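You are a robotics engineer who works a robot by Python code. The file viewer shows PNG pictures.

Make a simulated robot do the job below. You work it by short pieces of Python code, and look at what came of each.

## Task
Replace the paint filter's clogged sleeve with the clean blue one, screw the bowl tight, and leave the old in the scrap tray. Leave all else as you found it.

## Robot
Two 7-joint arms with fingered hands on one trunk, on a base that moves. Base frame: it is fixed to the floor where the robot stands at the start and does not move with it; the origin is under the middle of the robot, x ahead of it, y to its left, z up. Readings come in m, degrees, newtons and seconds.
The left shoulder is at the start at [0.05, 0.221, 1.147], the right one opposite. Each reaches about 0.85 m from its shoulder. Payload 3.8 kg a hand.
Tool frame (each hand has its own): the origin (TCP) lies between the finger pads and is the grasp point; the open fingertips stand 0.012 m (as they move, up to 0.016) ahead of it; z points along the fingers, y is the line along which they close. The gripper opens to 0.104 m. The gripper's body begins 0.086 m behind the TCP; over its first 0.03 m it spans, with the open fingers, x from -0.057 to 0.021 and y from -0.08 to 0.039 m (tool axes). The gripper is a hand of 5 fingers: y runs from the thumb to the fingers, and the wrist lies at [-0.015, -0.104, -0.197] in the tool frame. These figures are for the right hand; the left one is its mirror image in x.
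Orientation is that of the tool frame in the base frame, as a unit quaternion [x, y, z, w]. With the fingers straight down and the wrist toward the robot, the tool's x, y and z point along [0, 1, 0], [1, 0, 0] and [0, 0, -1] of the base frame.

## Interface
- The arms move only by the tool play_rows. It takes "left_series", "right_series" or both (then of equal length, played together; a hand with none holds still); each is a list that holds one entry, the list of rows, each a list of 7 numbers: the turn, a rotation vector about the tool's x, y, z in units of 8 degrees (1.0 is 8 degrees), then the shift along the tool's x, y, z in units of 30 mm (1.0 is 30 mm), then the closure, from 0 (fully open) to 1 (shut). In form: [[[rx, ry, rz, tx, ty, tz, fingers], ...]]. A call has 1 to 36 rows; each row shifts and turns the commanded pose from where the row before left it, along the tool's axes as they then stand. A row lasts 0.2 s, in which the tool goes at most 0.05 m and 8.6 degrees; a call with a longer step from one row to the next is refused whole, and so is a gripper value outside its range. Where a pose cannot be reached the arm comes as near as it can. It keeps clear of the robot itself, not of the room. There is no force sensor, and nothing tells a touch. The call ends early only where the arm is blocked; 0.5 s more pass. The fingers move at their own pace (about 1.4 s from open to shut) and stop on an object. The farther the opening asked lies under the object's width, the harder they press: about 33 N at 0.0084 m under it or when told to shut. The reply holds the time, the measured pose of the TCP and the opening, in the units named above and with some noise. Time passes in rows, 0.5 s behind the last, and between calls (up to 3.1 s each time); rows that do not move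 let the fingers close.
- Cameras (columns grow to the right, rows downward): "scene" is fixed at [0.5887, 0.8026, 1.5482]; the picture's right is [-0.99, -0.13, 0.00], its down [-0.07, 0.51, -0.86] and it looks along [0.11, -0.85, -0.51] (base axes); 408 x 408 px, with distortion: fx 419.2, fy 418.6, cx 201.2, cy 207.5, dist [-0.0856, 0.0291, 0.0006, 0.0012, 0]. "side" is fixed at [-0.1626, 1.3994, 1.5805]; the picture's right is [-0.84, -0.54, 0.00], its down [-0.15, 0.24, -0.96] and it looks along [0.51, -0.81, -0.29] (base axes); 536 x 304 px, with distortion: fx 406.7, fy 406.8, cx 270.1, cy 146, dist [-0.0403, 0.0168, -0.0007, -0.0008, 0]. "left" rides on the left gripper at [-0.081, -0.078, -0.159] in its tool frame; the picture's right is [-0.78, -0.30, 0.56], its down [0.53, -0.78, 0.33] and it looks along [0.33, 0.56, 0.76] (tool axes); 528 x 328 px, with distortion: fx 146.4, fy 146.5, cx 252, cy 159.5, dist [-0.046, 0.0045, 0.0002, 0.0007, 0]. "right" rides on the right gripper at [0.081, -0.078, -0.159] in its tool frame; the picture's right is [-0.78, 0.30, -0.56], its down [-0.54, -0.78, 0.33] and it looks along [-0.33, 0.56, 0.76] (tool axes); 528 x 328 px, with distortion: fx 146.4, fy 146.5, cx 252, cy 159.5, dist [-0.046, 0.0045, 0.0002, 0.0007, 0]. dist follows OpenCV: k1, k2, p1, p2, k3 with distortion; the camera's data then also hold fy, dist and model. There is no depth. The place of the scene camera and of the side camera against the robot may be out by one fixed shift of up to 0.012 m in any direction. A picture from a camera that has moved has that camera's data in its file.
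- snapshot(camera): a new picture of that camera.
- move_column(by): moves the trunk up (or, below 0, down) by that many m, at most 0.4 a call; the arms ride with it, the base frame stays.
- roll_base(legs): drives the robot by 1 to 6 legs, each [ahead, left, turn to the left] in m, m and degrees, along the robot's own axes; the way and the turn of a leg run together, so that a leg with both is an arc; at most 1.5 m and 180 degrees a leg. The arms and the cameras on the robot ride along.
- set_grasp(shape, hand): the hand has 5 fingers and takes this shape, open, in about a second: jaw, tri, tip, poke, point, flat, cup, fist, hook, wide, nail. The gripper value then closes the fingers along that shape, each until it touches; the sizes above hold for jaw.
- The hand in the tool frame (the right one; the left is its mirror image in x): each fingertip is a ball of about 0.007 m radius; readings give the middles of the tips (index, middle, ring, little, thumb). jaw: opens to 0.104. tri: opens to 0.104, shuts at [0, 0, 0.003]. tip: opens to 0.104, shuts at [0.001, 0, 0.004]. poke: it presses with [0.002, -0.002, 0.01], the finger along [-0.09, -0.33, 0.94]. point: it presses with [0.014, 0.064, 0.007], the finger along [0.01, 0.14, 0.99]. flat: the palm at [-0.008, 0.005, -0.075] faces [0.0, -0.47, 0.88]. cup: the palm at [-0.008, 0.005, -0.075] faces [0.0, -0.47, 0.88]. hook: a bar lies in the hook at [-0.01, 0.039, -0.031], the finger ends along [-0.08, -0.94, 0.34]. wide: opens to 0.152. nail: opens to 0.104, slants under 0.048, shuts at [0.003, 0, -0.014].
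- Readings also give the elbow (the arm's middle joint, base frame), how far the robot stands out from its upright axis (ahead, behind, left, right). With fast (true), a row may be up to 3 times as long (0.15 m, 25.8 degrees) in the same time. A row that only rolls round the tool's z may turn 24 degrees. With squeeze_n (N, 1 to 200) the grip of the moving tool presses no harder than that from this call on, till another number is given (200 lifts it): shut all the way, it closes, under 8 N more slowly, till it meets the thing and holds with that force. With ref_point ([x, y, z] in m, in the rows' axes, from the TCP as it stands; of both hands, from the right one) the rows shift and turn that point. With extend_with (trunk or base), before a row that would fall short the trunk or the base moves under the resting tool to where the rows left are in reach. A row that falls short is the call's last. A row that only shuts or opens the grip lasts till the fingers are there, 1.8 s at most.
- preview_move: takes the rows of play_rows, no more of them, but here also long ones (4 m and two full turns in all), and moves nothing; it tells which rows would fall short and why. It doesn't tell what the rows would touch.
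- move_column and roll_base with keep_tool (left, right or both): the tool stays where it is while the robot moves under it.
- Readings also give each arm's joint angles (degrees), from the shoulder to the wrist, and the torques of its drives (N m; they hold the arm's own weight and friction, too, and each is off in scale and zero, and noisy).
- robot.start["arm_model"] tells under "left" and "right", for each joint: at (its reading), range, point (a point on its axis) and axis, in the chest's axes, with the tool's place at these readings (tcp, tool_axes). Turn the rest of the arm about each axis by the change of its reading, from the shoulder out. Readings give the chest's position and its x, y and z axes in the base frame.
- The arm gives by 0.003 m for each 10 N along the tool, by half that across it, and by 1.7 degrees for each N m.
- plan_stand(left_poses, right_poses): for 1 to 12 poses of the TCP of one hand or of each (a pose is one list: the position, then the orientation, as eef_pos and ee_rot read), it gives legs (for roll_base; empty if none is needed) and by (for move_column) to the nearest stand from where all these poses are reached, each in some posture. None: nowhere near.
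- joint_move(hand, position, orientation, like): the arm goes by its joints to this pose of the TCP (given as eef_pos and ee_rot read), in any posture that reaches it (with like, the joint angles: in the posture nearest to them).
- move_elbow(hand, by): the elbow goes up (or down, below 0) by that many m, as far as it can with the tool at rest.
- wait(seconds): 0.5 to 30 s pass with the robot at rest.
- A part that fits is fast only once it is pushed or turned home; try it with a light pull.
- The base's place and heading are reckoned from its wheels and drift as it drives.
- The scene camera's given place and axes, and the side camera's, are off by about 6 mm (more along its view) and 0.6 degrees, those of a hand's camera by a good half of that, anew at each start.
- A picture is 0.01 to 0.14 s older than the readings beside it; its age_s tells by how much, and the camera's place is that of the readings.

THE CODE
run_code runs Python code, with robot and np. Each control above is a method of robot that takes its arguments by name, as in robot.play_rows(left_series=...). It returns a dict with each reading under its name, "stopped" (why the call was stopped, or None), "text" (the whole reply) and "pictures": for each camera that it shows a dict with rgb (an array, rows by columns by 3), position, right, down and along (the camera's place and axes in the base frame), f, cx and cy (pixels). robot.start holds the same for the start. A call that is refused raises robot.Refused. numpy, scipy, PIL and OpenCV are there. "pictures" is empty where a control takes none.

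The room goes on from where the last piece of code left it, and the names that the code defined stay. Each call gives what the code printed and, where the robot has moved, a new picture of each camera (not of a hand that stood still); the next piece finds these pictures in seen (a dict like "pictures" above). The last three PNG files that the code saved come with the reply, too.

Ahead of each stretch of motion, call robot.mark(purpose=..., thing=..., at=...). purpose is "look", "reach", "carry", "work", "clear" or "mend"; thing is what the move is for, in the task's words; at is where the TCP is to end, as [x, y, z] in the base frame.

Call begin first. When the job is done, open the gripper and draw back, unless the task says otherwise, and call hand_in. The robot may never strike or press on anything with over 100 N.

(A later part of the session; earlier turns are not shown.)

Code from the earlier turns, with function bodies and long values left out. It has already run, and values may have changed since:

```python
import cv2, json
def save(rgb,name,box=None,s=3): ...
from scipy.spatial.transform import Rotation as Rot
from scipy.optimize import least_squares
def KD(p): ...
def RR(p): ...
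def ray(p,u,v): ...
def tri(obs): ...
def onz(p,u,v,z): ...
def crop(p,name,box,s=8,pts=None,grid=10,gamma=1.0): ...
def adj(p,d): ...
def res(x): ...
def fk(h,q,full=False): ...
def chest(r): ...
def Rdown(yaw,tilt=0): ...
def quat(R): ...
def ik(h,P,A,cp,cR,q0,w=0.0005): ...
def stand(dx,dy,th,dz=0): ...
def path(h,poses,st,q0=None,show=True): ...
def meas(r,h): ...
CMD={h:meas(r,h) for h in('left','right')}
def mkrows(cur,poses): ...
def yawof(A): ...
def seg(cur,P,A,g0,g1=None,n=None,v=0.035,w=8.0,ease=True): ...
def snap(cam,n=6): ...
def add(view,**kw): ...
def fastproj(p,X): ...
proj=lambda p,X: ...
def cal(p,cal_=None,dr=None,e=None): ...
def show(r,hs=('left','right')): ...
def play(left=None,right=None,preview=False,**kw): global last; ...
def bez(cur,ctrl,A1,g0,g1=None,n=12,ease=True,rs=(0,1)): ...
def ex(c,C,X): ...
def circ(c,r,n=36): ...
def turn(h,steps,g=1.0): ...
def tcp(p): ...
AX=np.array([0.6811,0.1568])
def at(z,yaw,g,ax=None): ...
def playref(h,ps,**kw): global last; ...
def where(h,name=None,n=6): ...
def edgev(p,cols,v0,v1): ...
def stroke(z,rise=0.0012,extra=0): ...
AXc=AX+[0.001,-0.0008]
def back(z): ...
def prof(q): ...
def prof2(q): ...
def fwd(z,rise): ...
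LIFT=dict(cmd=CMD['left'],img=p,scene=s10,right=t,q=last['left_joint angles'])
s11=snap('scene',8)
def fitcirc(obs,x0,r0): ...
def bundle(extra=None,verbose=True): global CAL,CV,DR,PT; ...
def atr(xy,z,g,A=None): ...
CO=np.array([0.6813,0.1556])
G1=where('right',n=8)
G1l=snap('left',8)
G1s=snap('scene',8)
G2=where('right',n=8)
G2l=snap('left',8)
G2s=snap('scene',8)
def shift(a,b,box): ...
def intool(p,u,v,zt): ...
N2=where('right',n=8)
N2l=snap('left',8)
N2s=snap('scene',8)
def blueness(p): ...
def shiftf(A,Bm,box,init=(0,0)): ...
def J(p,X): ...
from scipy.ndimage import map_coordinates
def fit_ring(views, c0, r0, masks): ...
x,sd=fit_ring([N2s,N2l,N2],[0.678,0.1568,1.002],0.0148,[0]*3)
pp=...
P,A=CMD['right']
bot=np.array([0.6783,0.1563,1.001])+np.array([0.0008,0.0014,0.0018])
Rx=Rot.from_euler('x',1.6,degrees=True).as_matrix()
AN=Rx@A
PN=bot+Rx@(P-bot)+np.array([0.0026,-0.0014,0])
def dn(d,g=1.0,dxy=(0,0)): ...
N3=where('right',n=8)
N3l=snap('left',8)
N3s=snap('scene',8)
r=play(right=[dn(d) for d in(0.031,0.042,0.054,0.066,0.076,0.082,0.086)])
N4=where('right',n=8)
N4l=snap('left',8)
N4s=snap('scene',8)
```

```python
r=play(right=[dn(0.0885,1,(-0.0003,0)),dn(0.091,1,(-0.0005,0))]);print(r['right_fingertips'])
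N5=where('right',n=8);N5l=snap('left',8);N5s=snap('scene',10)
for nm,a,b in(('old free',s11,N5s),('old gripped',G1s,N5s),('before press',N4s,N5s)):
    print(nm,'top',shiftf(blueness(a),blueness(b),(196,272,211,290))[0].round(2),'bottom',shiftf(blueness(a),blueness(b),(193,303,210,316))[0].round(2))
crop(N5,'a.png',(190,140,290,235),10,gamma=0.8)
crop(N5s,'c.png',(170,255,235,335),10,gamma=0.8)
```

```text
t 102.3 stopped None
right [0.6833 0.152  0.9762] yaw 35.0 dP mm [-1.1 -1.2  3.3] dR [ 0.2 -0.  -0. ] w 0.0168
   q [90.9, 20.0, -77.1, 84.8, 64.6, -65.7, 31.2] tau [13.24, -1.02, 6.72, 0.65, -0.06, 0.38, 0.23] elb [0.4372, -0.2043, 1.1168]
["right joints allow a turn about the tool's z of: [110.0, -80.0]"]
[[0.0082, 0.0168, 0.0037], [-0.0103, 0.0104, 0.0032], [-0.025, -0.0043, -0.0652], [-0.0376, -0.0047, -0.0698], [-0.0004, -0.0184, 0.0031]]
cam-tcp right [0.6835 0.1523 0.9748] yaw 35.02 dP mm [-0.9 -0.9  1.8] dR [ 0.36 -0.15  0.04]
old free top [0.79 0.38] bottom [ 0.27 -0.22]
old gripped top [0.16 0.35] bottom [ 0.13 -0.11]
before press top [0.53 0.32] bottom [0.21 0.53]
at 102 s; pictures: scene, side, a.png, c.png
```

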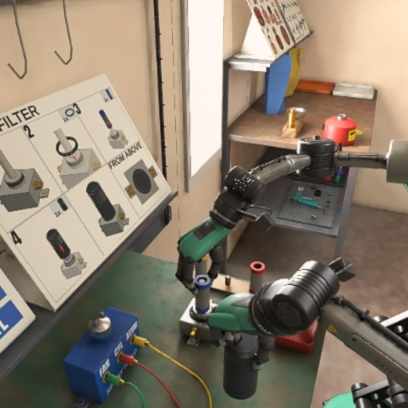

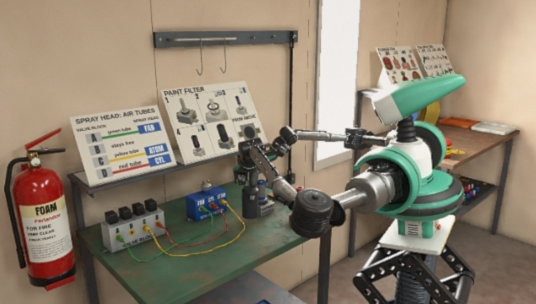

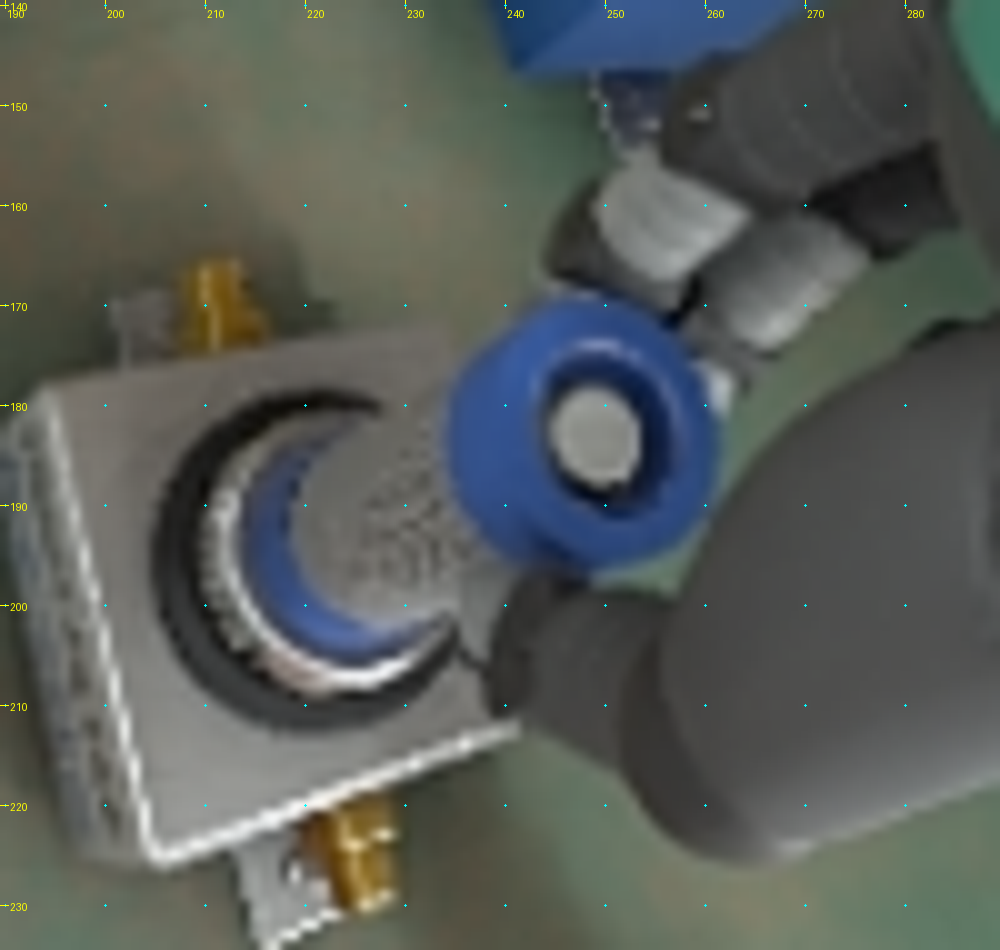

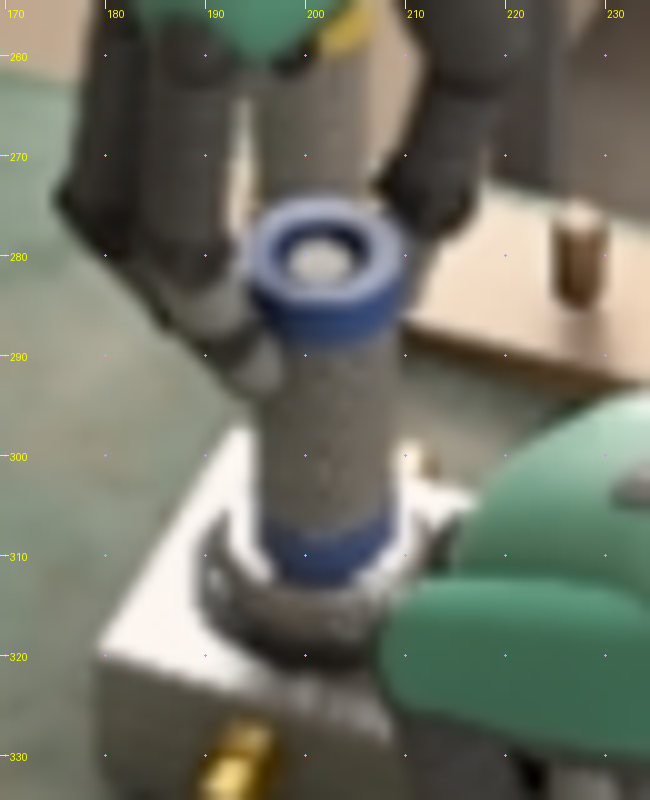

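```python
robot.mark(purpose='clear',thing='clean blue sleeve',at=[0.683,0.153,1.02])
r=play(right=[dn(0.0885,0.45,(-0.0008,0)),dn(0.0885,0.45,(-0.0008,0))][:0]+[(*CMD['right'],0.45),dn(0.075,0.42,(-0.002,0.001)),dn(0.045,0.4,(-0.002,0.001))],squeeze_n=200)
t=snap('scene',8);print('top',shiftf(blueness(s11),blueness(t),(196,272,211,290))[0].round(2),'bottom',shiftf(blueness(s11),blueness(t),(193,303,210,316))[0].round(2))
NEW=dict(scene=t,right=snap('right',8),left=snap('left',8))
robot.mark(purpose='carry',thing="paint filter's bowl back over the sleeve",at=[*AX,1.105])
pr=bez(CMD['right'],[(0.66,0.12,1.09),(0.50,-0.14,1.10)],Rdown(10),0.4,0.0,n=11)
pl=[(*CMD['left'],1.0)]*4+bez(CMD['left'],[(0.62,0.29,1.13),LIFT['cmd'][0]],LIFT['cmd'][1],1.0,n=11)
print(np.array([x[0] for x in pl]).round(3))
pv=play(left=pl,right=pr,preview=True)
if pv['text'].startswith('every'): r=play(left=pl,right=pr);print(r['left_fingertips'])
B1=where('left',n=8);B1s=snap('scene',8);B1r=snap('right',8)
crop(B1,'a.png',(215,140,330,245),8,gamma=0.7)
crop(B1s,'b.png',(165,210,240,345),8,gamma=0.7)
crop(NEW['right'],'c.png',(180,150,270,235),10,gamma=0.8)
```

```text
t 104.5 stopped None
right [0.6818 0.156  1.0171] yaw 35.1 dP mm [-1.1  1.8 -1.8] dR [-0.   0.1  0.1] w 0.0602
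   q [94.2, 18.7, -74.3, 83.6, 67.4, -70.0, 30.2] tau [16.83, -1.09, 8.77, 0.01, -0.32, 0.68, 0.15] elb [0.4389, -0.1957, 1.1362]
["right joints allow a turn about the tool's z of: [100.0, -80.0]"]
top [0.43 0.34] bottom [ 0.24 -0.17]
[[0.59  0.36  1.03 ]
 [0.59  0.36  1.03 ]
 [0.59  0.36  1.03 ]
 [0.59  0.36  1.03 ]
 [0.593 0.352 1.041]
 [0.6   0.336 1.058]
 [0.608 0.319 1.074]
 [0.616 0.299 1.087]
 [0.626 0.278 1.097]
 [0.635 0.257 1.104]
 [0.645 0.234 1.108]
 [0.655 0.212 1.11 ]
 [0.665 0.189 1.109]
 [0.676 0.167 1.107]
 [0.681 0.154 1.105]]
every row is in reach
left fingertips at the last pose, as now bent (base frame): [[0.713, 0.161, 1.102], [0.706, 0.177, 1.102], [0.667, 0.176, 1.172], [0.66, 0.186, 1.177], [0.654, 0.142, 1.103]]
right fingertips at the last pose, as now bent (base frame): [[0.537, -0.126, 1.096], [0.54, -0.143, 1.097], [0.498, -0.167, 1.155], [0.498, -0.178, 1.162], [0.462, -0.148, 1.097]]
t 108.1 stopped None
left [0.6815 0.1551 1.106 ] yaw 25.2 dP mm [0.3 0.6 1. ] dR [0.1 0.2 0.2] w 0.0389
   q [108.5, 22.5, -77.0, 86.6, 60.5, -104.7, 80.5] tau [17.71, -0.13, 7.64, -1.29, -1.06, 0.46, 0.11] elb [0.4262, 0.397, 1.2022]
right [ 0.4991 -0.1402  1.1019] yaw 10.3 dP mm [-0.9 -0.2  1.9] dR [-0.   0.2  0.3] w 0.1033
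   q [97.1, 81.4, -55.9, 135.3, 87.8, -86.5, 43.9] tau [6.66, -0.21, 6.9, -2.9, -0.6, 0.66, 0.22] elb [0.2264, -0.416, 1.1581]
["left joints allow a turn about the tool's z of: [140.0, -70.0]", "right joints allow a turn about the tool's z of: [140.0, -200.0]"]
[[-0.009, 0.0304, 0.0041], [0.0085, 0.0317, 0.0044], [0.0249, -0.0029, -0.0658], [0.0369, -0.0061, -0.0713], [-0.0005, -0.0301, 0.0026]]
cam-tcp left [0.6807 0.1544 1.1043] yaw 25.18 dP mm [-0.4 -0.1 -0.7] dR [0.05 0.06 0.18]
at 108 s; pictures: scene, right, left, side, a.png, b.png, c.png
```

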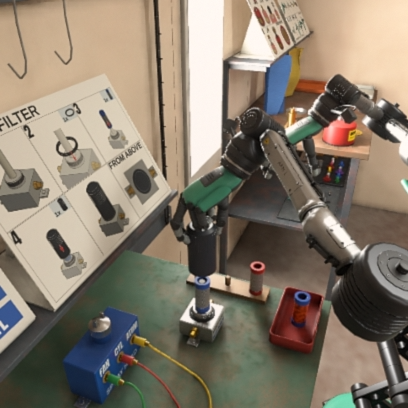

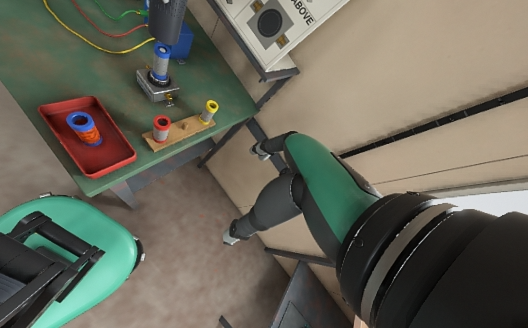

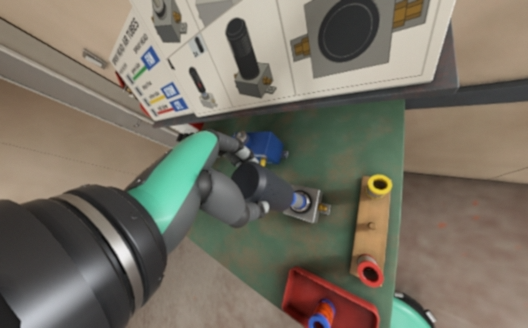

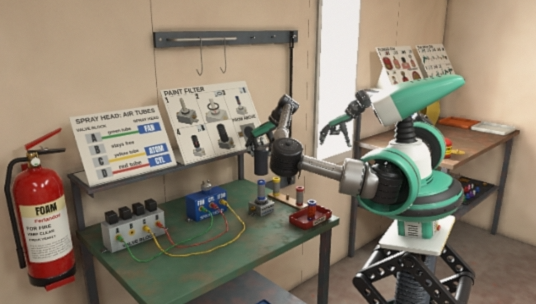

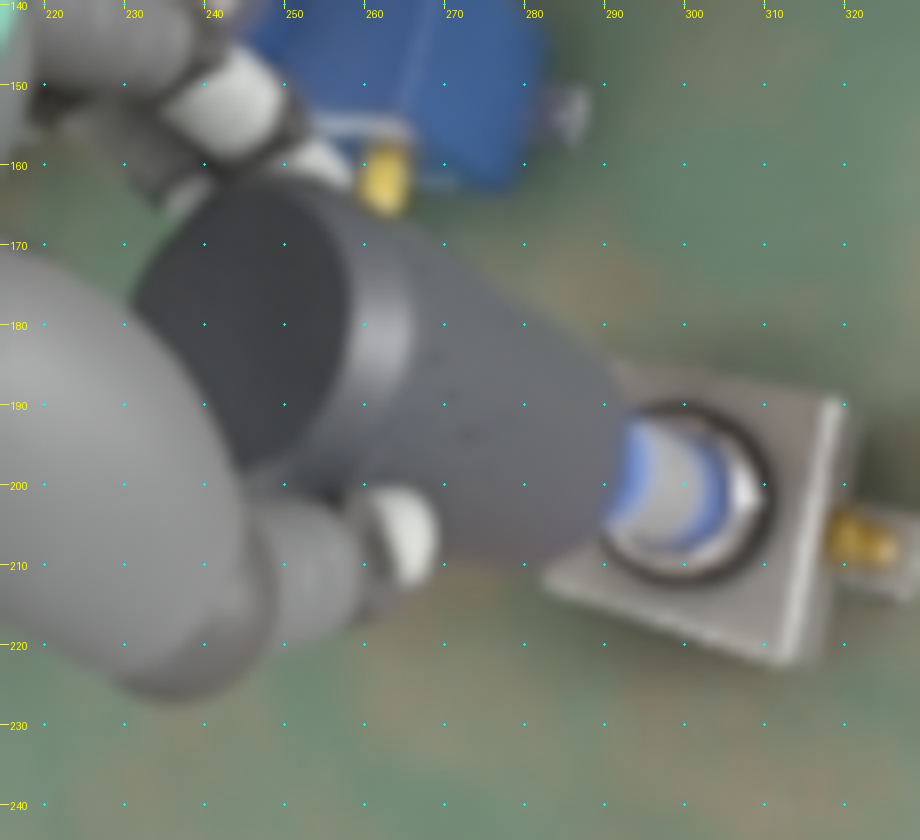

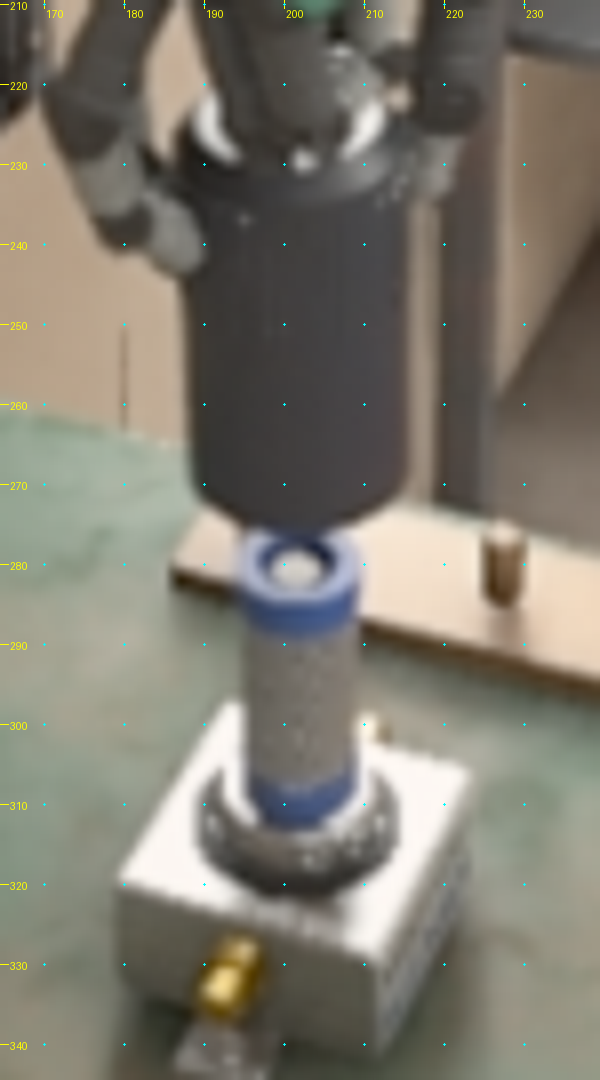

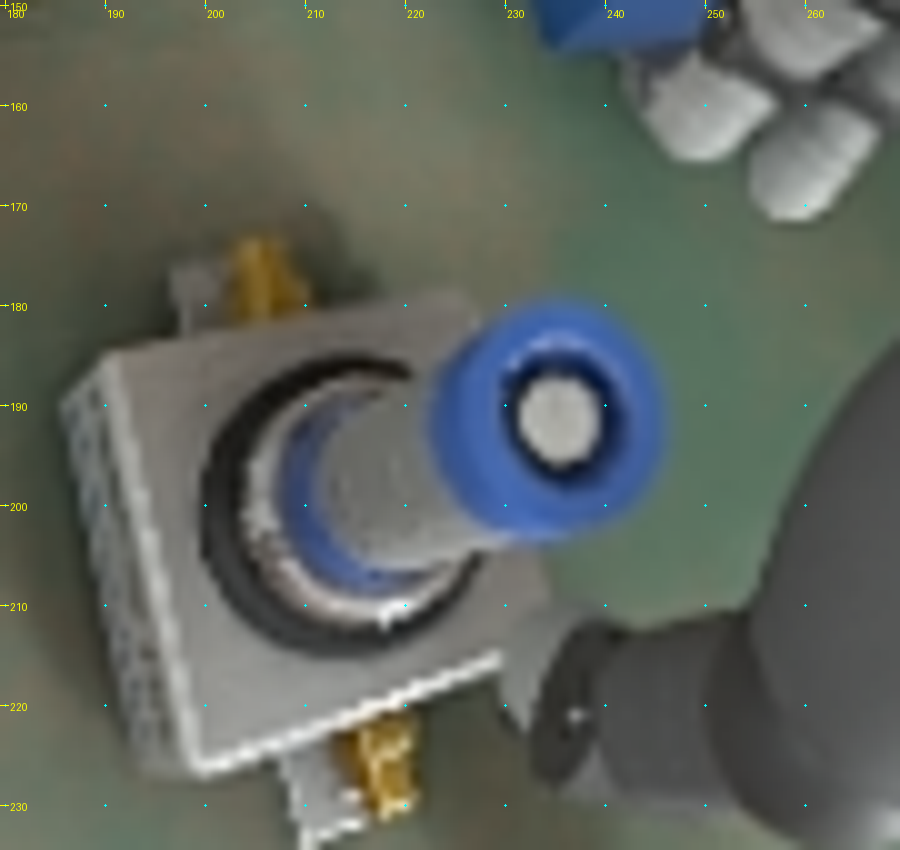

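```python
print('bowl bottom shift',shift(LIFT['scene'],B1s,(183,258,219,273)),'in hand',shift(LIFT['img'],B1,(228,160,268,200)),'block',shift(LIFT['img'],B1,(305,185,326,226)))
robot.mark(purpose='carry',thing="paint filter's bowl onto its thread",at=[*AX,0.99])
AX2=AXc+[0.0003,-0.0004]
r=play(left=[at(zz,25,1,AX2) for zz in(1.095,1.078,1.058,1.038,1.02,1.009,1.003)]);print(r['left_fingertips'])
B2=where('left',n=8);B2s=snap('scene',8);B2r=snap('right',8);B2d=snap('side',8)
crop(B2,'a.png',(215,140,330,245),8,gamma=0.7)
crop(B2s,'b.png',(175,255,230,345),10,gamma=0.6)
crop(B2r,'c.png',(130,20,195,110),10,gamma=0.6)
```

```text
bowl bottom shift (array([0.33, 0.17], dtype=float32), 0.997) in hand (array([-0.06,  0.04], dtype=float32), 0.991) block (array([ 1.05, -0.17], dtype=float32), 0.982)
t 110.3 stopped None
left [0.6799 0.1555 1.0024] yaw 25.1 dP mm [-1.6  1.4 -0.6] dR [0.1 0.2 0.1] w 0.0389
   q [99.3, 25.8, -82.4, 93.3, 54.2, -98.0, 87.2] tau [18.21, -0.71, 8.18, -0.16, -0.96, 0.26, 0.18] elb [0.4314, 0.4142, 1.1528]
["left joints allow a turn about the tool's z of: [160.0, -80.0]"]
[[-0.0092, 0.0309, 0.005], [0.0085, 0.0317, 0.0044], [0.0249, -0.0029, -0.0658], [0.0369, -0.0061, -0.0713], [-0.0014, -0.0298, 0.0035]]
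cam-tcp left [0.6817 0.1549 1.0031] yaw 25.11 dP mm [0.2 0.8 0.1] dR [0.1  0.12 0.11]
at 110 s; pictures: scene, left, side, a.png, b.png, c.png
```

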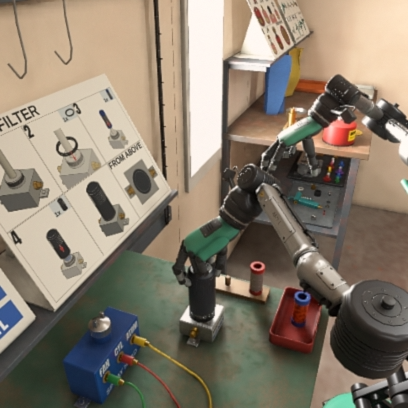

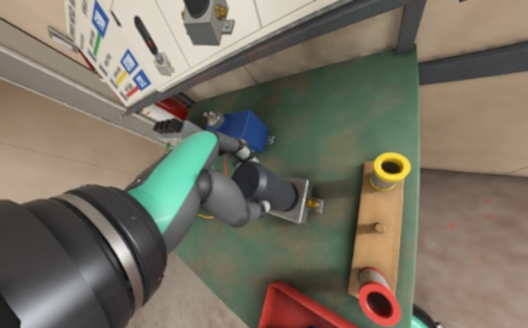

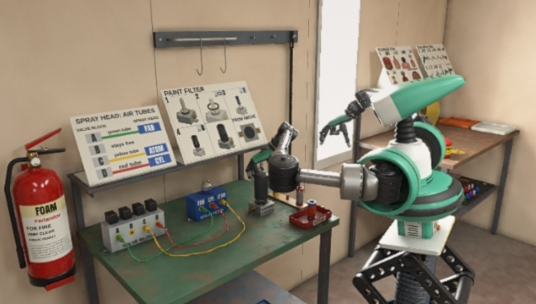

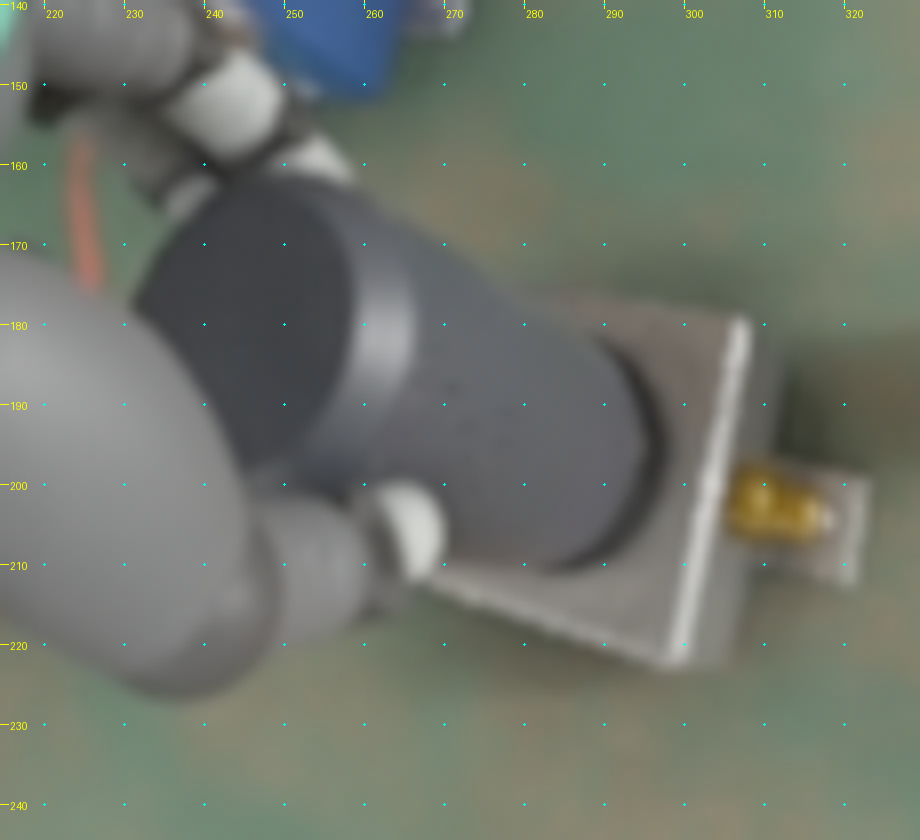

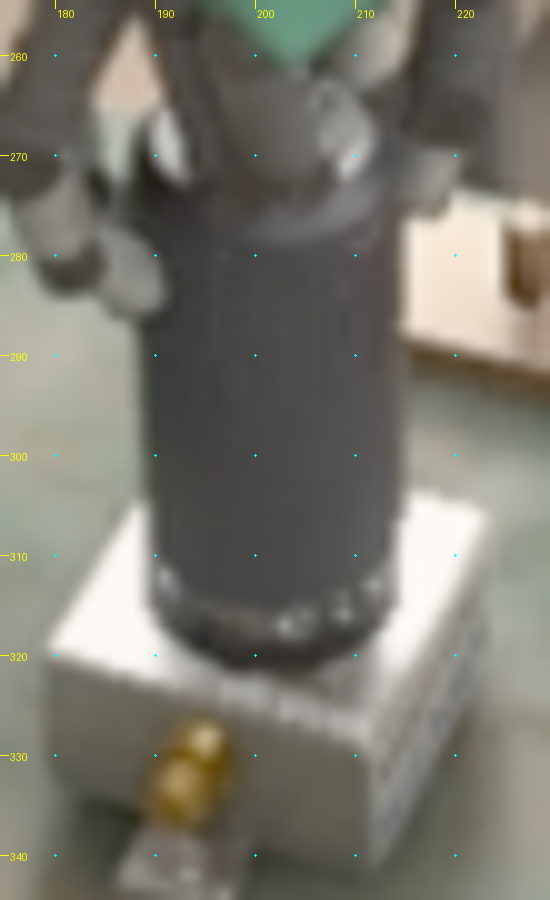

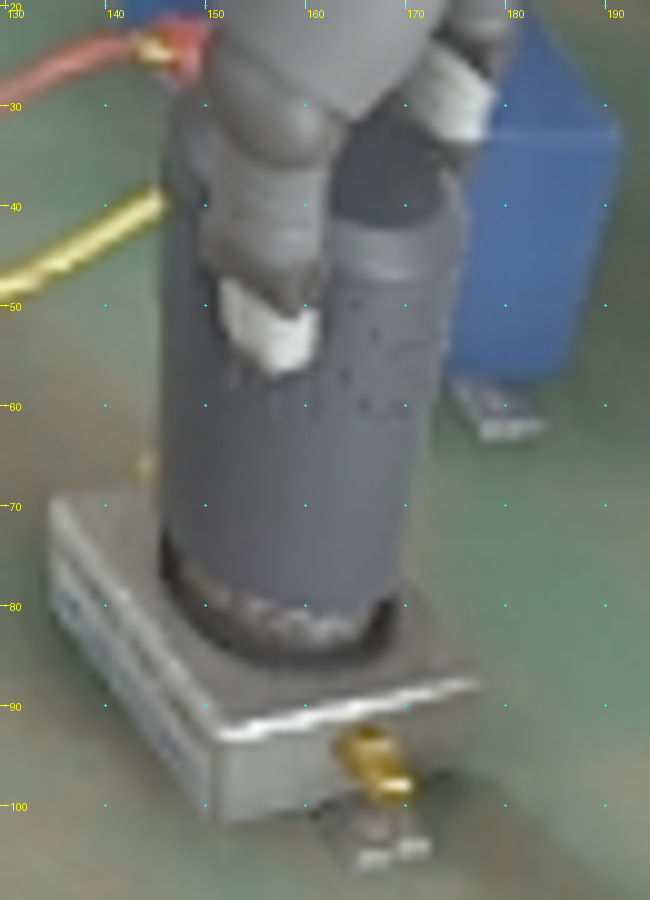

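```python
r=play(left=[at(zz,25,1,AX2) for zz in(0.998,0.994,0.991,0.9885)]);print(r['left_fingertips'])
B3=where('left',n=8);B3s=snap('scene',8);B3r=snap('right',8);print(prof(B3s),prof2(B3s))
crop(B3,'a.png',(215,140,330,245),8,gamma=0.7)
crop(B3s,'b.png',(175,260,230,345),10,gamma=0.6)
crop(B3r,'c.png',(130,20,195,110),10,gamma=0.6)
```

```text
t 111.6 stopped None
left [0.6811 0.155  0.9915] yaw 25.2 dP mm [-0.4  0.9  3. ] dR [ 0.  -0.2  0.2] w 0.0389
   q [98.2, 25.9, -82.9, 93.7, 53.0, -97.3, 87.9] tau [16.36, -0.58, 6.58, -0.34, -0.72, 0.08, 0.08] elb [0.4273, 0.4152, 1.1471]
["left joints allow a turn about the tool's z of: [160.0, -90.0]"]
[[-0.0097, 0.0296, 0.0039], [0.0093, 0.0316, 0.0036], [0.0249, -0.0029, -0.0658], [0.0369, -0.0061, -0.0713], [-0.0014, -0.0298, 0.0035]]
cam-tcp left [0.6811 0.1553 0.9912] yaw 25.06 dP mm [-0.4  1.2  2.7] dR [ 0.09 -0.21  0.06]
[ 72.  71.  70.  69.  62.  46.  35.  48. 119. 213. 251. 235.] [ 69.  76.  90. 103. 102.  87.  79.  76.  73.  73.  73.  73.]
at 112 s; pictures: scene, left, side, a.png, b.png, c.png
```

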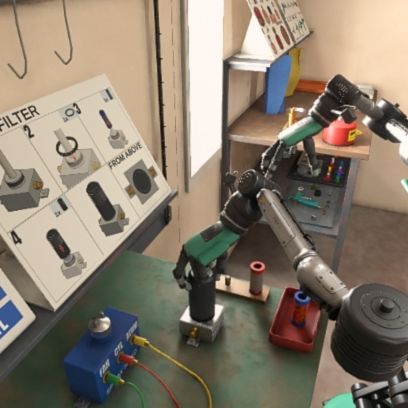

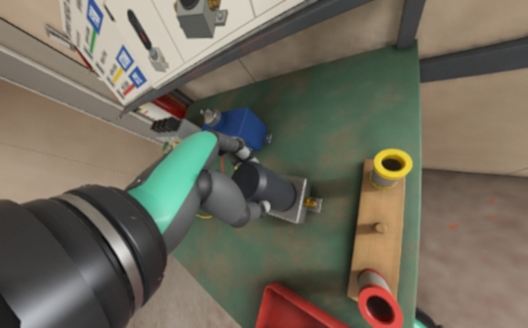

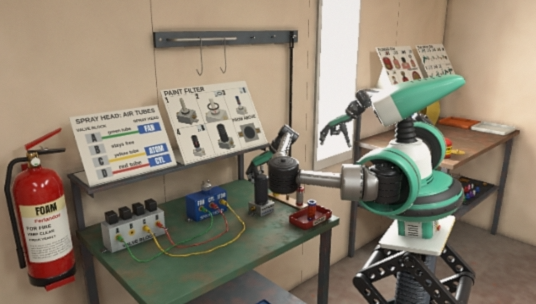

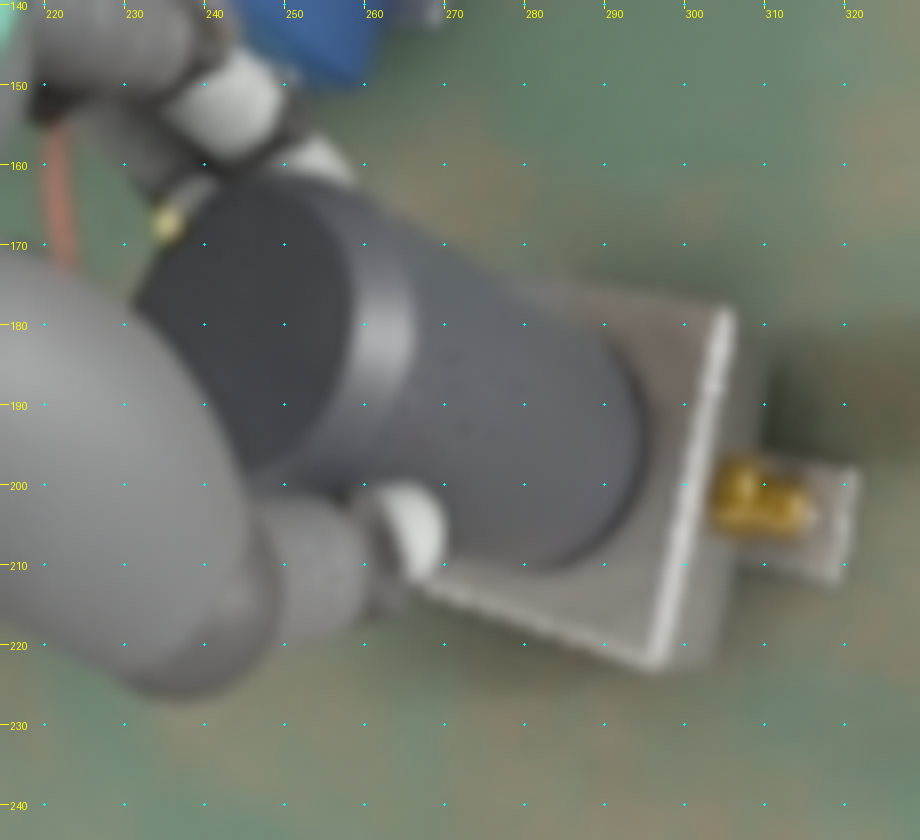

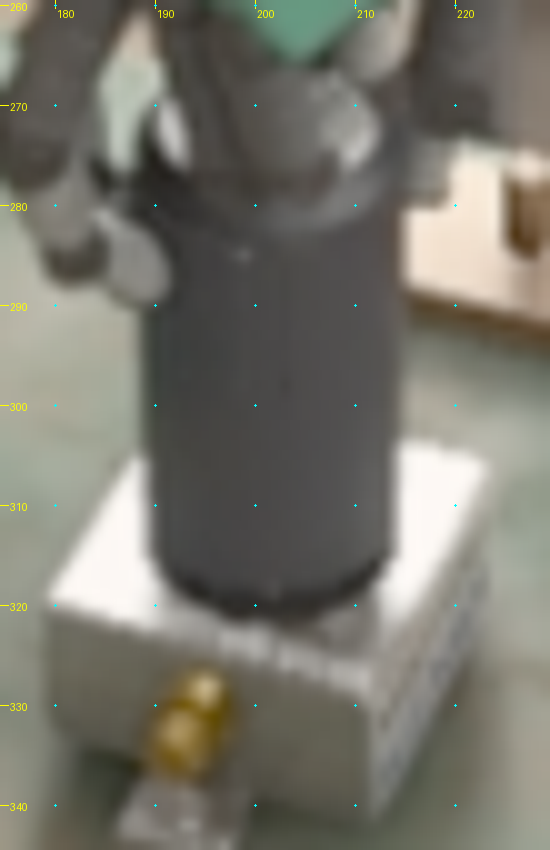

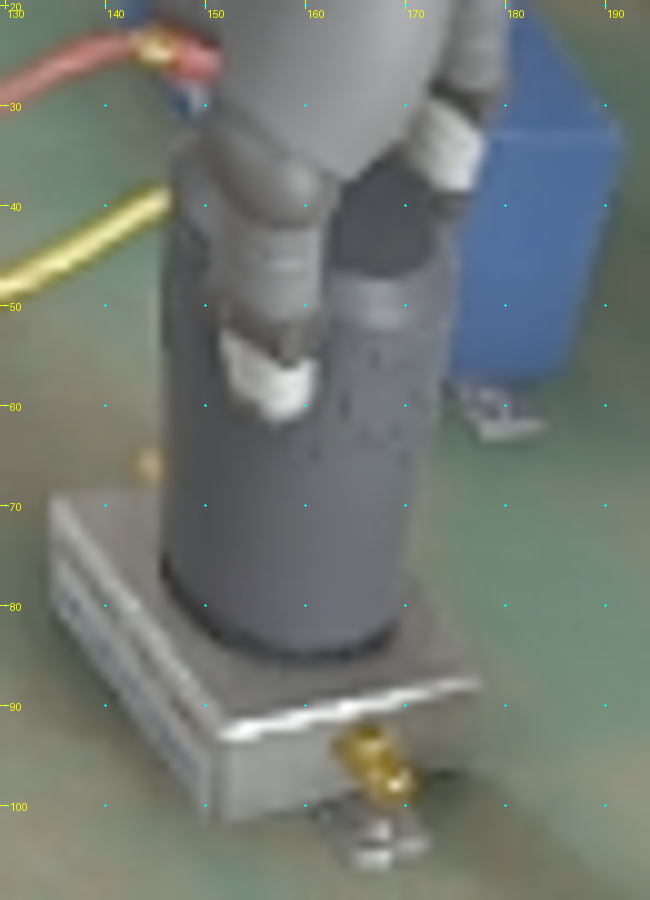

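```python
robot.mark(purpose='work',thing="paint filter's bowl (screw tight)",at=[*AX,0.986])
r=playref('left',[at(0.9885,y,1,AX2) for y in(17,2,-18,-40,-62,-84,-106,-120)]);print(r['left_fingertips'])
q=snap('scene',8);print('edge',edgev(q,(201,205),275,282),prof(q),prof2(q))
Y0=55
def back2(z,y0=Y0): return [(*CMD['left'],0.3),at(z,yawof(CMD['left'][1])+7,0.3,AXc)]+[at(z,y,0.3,AXc) for y in np.linspace(yawof(CMD['left'][1])+7,y0,9)[1:]]
def fwd2(z,y1=-120,drop=0.0012): return [(*CMD['left'],1.0),at(z-drop,Y0-8,1,AXc)]+[at(z-drop,y,1,AXc) for y in np.linspace(Y0-8,y1,9)[1:]]
ps=seg(CMD['left'],at(0.989,Y0,1,AXc)[0],Rdown(-30),0.3,w=8)
ps+=seg(ps[-1][:2],ps[-1][0],Rdown(Y0),0.3,w=8)
pv=play(left=ps,preview=True)
```

```text
t 113.5 stopped None
left [0.6809 0.1573 0.9916] yaw -119.7 dP mm [-1.4 -0.1  3.1] dR [-0.5  0.   0.3] w 0.0391
   q [94.2, 14.6, -69.2, 43.0, 110.7, -100.4, -86.7] tau [20.83, -0.38, 4.9, 0.74, 0.03, 0.72, -0.08] elb [0.4405, 0.3574, 1.1338]
["left joints allow a turn about the tool's z of: [10.0, -230.0]"]
[[-0.0089, 0.0312, 0.0033], [0.0096, 0.0312, 0.0041], [0.0249, -0.0029, -0.0658], [0.0369, -0.0061, -0.0713], [-0.0016, -0.0298, 0.0041]]
edge 278.79020350212966 [ 72.  71.  70.  69.  68.  51.  32.  46. 118. 210. 247. 232.] [320. 182. 101. 101. 103.  87.  69.  67.  68.  67.  67.  67.]
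every row is in reach
left fingertips at the last pose, as now bent (base frame): [[0.707, 0.175, 0.985], [0.693, 0.186, 0.985], [0.659, 0.165, 1.055], [0.648, 0.171, 1.06], [0.667, 0.129, 0.986]]
at 114 s; pictures: scene, left, side
```

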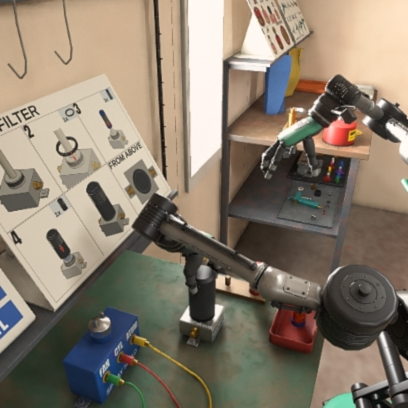

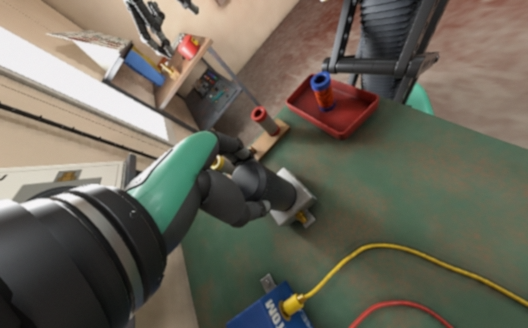

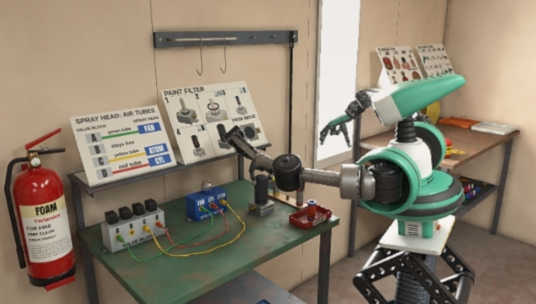

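```python
z=0.989;tot=145
def cyc(z,y1=-120):
    global tot,r,q
    r=playref('left',back2(z))
    if r['stopped']: return False
    r=playref('left',fwd2(z,y1));tot+=Y0-y1
    q=snap('scene',8);print('TOTAL',tot,'edge',round(edgev(q,(201,205),276,283),2),prof(q),r['left_fingertips'][4])
    return not r['stopped'] and abs(yawof(meas(r,'left')[1])-y1)<1.0
for i in range(2):
    if not cyc(z): break
    z-=0.0007
```

```text
t 117.6 stopped None
left [0.6827 0.1559 0.9903] yaw 55.1 dP mm [0.6 1.7 1.3] dR [ 0.2 -0.1  0.1] w 0.0728
   q [103.4, 15.2, -89.7, 79.7, 60.8, -109.5, 112.9] tau [17.64, -1.03, 6.48, -0.9, -0.79, -0.04, 0.04] elb [0.4445, 0.3615, 1.1702]
["left joints allow a turn about the tool's z of: [190.0, -60.0]"]
t 121.1 stopped None
left [0.6798 0.1576 0.9888] yaw -119.7 dP mm [-2.2 -0.2  1. ] dR [-0.3 -0.2  0.3] w 0.0392
   q [95.5, 15.3, -73.9, 43.5, 114.7, -98.4, -87.2] tau [19.96, -0.61, 4.35, 0.47, 0.02, 0.7, -0.06] elb [0.4415, 0.3612, 1.146]
["left joints allow a turn about the tool's z of: [10.0, -230.0]"]
TOTAL 320 edge 279.0 [ 71.  71.  70.  68.  64.  50.  34.  47. 116. 207. 244. 228.] [-0.0008, -0.0308, 0.0032]
t 124.8 stopped None
left [0.6815 0.1547 0.9886] yaw 55.0 dP mm [-0.6  0.5  0.3] dR [ 0.1 -0.3 -0. ] w 0.0718
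   q [105.3, 15.0, -93.3, 79.5, 63.6, -106.9, 114.1] tau [17.78, -0.85, 6.5, -1.22, -0.66, -0.22, 0.01] elb [0.4376, 0.3594, 1.1822]
["left joints allow a turn about the tool's z of: [190.0, -60.0]"]
t 128.3 stopped None
left [0.6794 0.1573 0.9888] yaw -119.7 dP mm [-2.6 -0.5  1.7] dR [-0.3  0.3  0.3] w 0.0399
   q [95.7, 15.2, -74.6, 42.9, 115.4, -98.7, -87.5] tau [21.19, -0.73, 5.44, 1.08, 0.48, 0.94, -0.08] elb [0.4432, 0.3629, 1.1414]
["left joints allow a turn about the tool's z of: [10.0, -230.0]"]
TOTAL 495 edge 279.29 [ 71.  70.  68.  66.  63.  53.  36.  46. 117. 208. 245. 229.] [-0.0011, -0.0298, 0.0031]
at 128 s; pictures: scene, left, side
```

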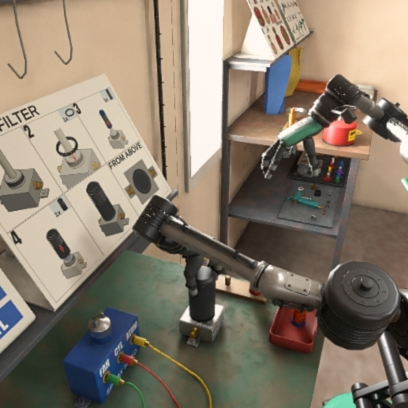

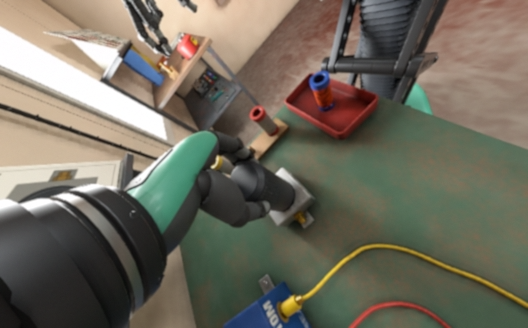

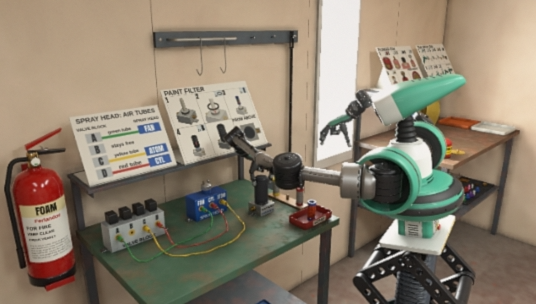

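```python
for i in range(5):
    if not cyc(z): break
    z-=0.0007
p=where('left',n=8)
crop(p,'a.png',(215,140,330,245),8,gamma=0.7)
crop(q,'b.png',(175,260,230,345),10,gamma=0.6)
```

```text
t 131.9 stopped None
left [0.6823 0.1555 0.9873] yaw 55.4 dP mm [ 0.2  1.3 -0.3] dR [-0.2 -0.3  0.4] w 0.0741
   q [107.2, 14.9, -95.3, 79.6, 66.0, -106.0, 115.3] tau [17.91, -1.39, 6.44, -1.37, -0.69, -0.25, 0.12] elb [0.4393, 0.3577, 1.1861]
["left joints allow a turn about the tool's z of: [190.0, -60.0]"]
t 135.3 stopped None
left [0.681  0.1573 0.9874] yaw -120.0 dP mm [-1.  -0.5  1. ] dR [-0.5 -0.2 -0. ] w 0.0398
   q [95.9, 14.9, -75.3, 42.4, 115.8, -98.3, -88.2] tau [20.7, 0.53, 5.14, 1.13, 0.2, 0.43, 0.07] elb [0.4429, 0.3599, 1.1468]
["left joints allow a turn about the tool's z of: [10.0, -230.0]"]
TOTAL 670 edge 279.64 [ 73.  71.  70.  68.  64.  56.  31.  44. 116. 207. 243. 227.] [-0.0014, -0.0306, 0.0027]
t 139.0 stopped None
left [0.6826 0.1541 0.988 ] yaw 55.0 dP mm [ 0.5 -0.1  1.1] dR [-0.2 -0.2 -0. ] w 0.0718
   q [108.4, 15.0, -96.9, 79.9, 67.3, -104.8, 115.3] tau [17.48, -1.01, 6.63, -1.51, -0.68, -0.18, 0.08] elb [0.438, 0.357, 1.193]
["left joints allow a turn about the tool's z of: [190.0, -60.0]"]
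t 142.5 stopped None
left [0.681  0.1573 0.9861] yaw -119.7 dP mm [-1.  -0.5  0.4] dR [-0.4 -0.   0.3] w 0.0398
   q [96.6, 15.6, -77.2, 43.4, 117.5, -97.5, -87.9] tau [19.22, -0.94, 4.28, 0.58, 0.26, 0.39, -0.06] elb [0.4412, 0.3621, 1.1483]
["left joints allow a turn about the tool's z of: [10.0, -230.0]"]
TOTAL 845 edge 279.72 [ 71.  71.  69.  68.  65.  58.  27.  44. 118. 208. 245. 227.] [-0.0018, -0.0306, 0.0029]
t 146.2 stopped None
left [0.6819 0.1533 0.987 ] yaw 55.3 dP mm [-0.2 -0.9  0.8] dR [-0.1 -0.1  0.3] w 0.0725
   q [110.1, 14.6, -99.6, 79.6, 69.7, -103.3, 116.3] tau [17.72, -1.22, 6.19, -1.58, -0.7, -0.18, 0.08] elb [0.4376, 0.3566, 1.2018]
["left joints allow a turn about the tool's z of: [190.0, -60.0]"]
t 149.9 stopped None
left [0.6812 0.1576 0.9855] yaw -119.9 dP mm [-0.8 -0.2  0.5] dR [-0.3  0.2  0.1] w 0.0401
   q [96.8, 15.6, -78.3, 43.1, 118.4, -97.2, -88.2] tau [21.38, -0.04, 5.05, -0.2, -0.07, 0.79, -0.12] elb [0.4395, 0.3638, 1.1483]
["left joints allow a turn about the tool's z of: [10.0, -230.0]"]
TOTAL 1020 edge 280.13 [ 72.  71.  70.  67.  65.  60.  37.  45. 119. 218. 259. 239.] [-0.002, -0.0307, 0.0031]
t 153.6 stopped None
left [0.6816 0.155  0.9846] yaw 55.3 dP mm [-0.5  0.8 -0.9] dR [0.  0.1 0.3] w 0.0748
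   q [109.7, 14.3, -100.2, 79.2, 69.8, -102.7, 116.1] tau [17.47, 0.02, 6.83, -1.34, -0.77, -0.1, 0.12] elb [0.4406, 0.3549, 1.2049]
["left joints allow a turn about the tool's z of: [190.0, -60.0]"]
t 157.5 stopped None
left [0.68   0.1574 0.9854] yaw -119.8 dP mm [-2.  -0.4  1.1] dR [-0.4 -0.1  0.2] w 0.0397
   q [98.8, 15.9, -82.7, 43.4, 122.5, -96.0, -88.9] tau [21.47, -0.22, 5.33, -0.57, 0.05, 1.02, -0.16] elb [0.4427, 0.3643, 1.1518]
["left joints allow a turn about the tool's z of: [10.0, -230.0]"]
TOTAL 1195 edge 280.41 [ 73.  72.  70.  67.  64.  62.  66.  68. 116. 208. 246. 229.] [-0.0009, -0.0313, 0.0026]
t 161.1 stopped None
left [0.6829 0.1538 0.986 ] yaw 55.6 dP mm [ 0.8 -0.4  1.2] dR [ 0.1 -0.1  0.6] w 0.0705
   q [113.5, 14.0, -103.6, 79.7, 73.5, -100.9, 117.2] tau [17.41, -0.29, 6.22, -2.34, -0.63, -0.18, 0.13] elb [0.4331, 0.3538, 1.2131]
["left joints allow a turn about the tool's z of: [190.0, -60.0]"]
t 164.2 stopped None
left [0.6799 0.1584 0.9848] yaw -119.9 dP mm [-2.1  0.6  1.2] dR [-0.4  0.1  0.1] w 0.0398
   q [97.6, 15.8, -81.0, 43.2, 120.8, -96.4, -88.9] tau [21.34, -0.76, 5.47, -0.25, 0.22, 1.04, -0.18] elb [0.4434, 0.3618, 1.1496]
["left joints allow a turn about the tool's z of: [10.0, -230.0]"]
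TOTAL 1370 edge 280.57 [ 71.  70.  69.  67.  64.  62.  65.  67. 115. 206. 245. 227.] [-0.0023, -0.0299, 0.0023]
cam-tcp left [0.6801 0.158  0.9851] yaw -120.02 dP mm [-1.9  0.2  1.5] dR [-0.47  0.09 -0.01]
at 164 s; pictures: scene, left, side, a.png, b.png
```

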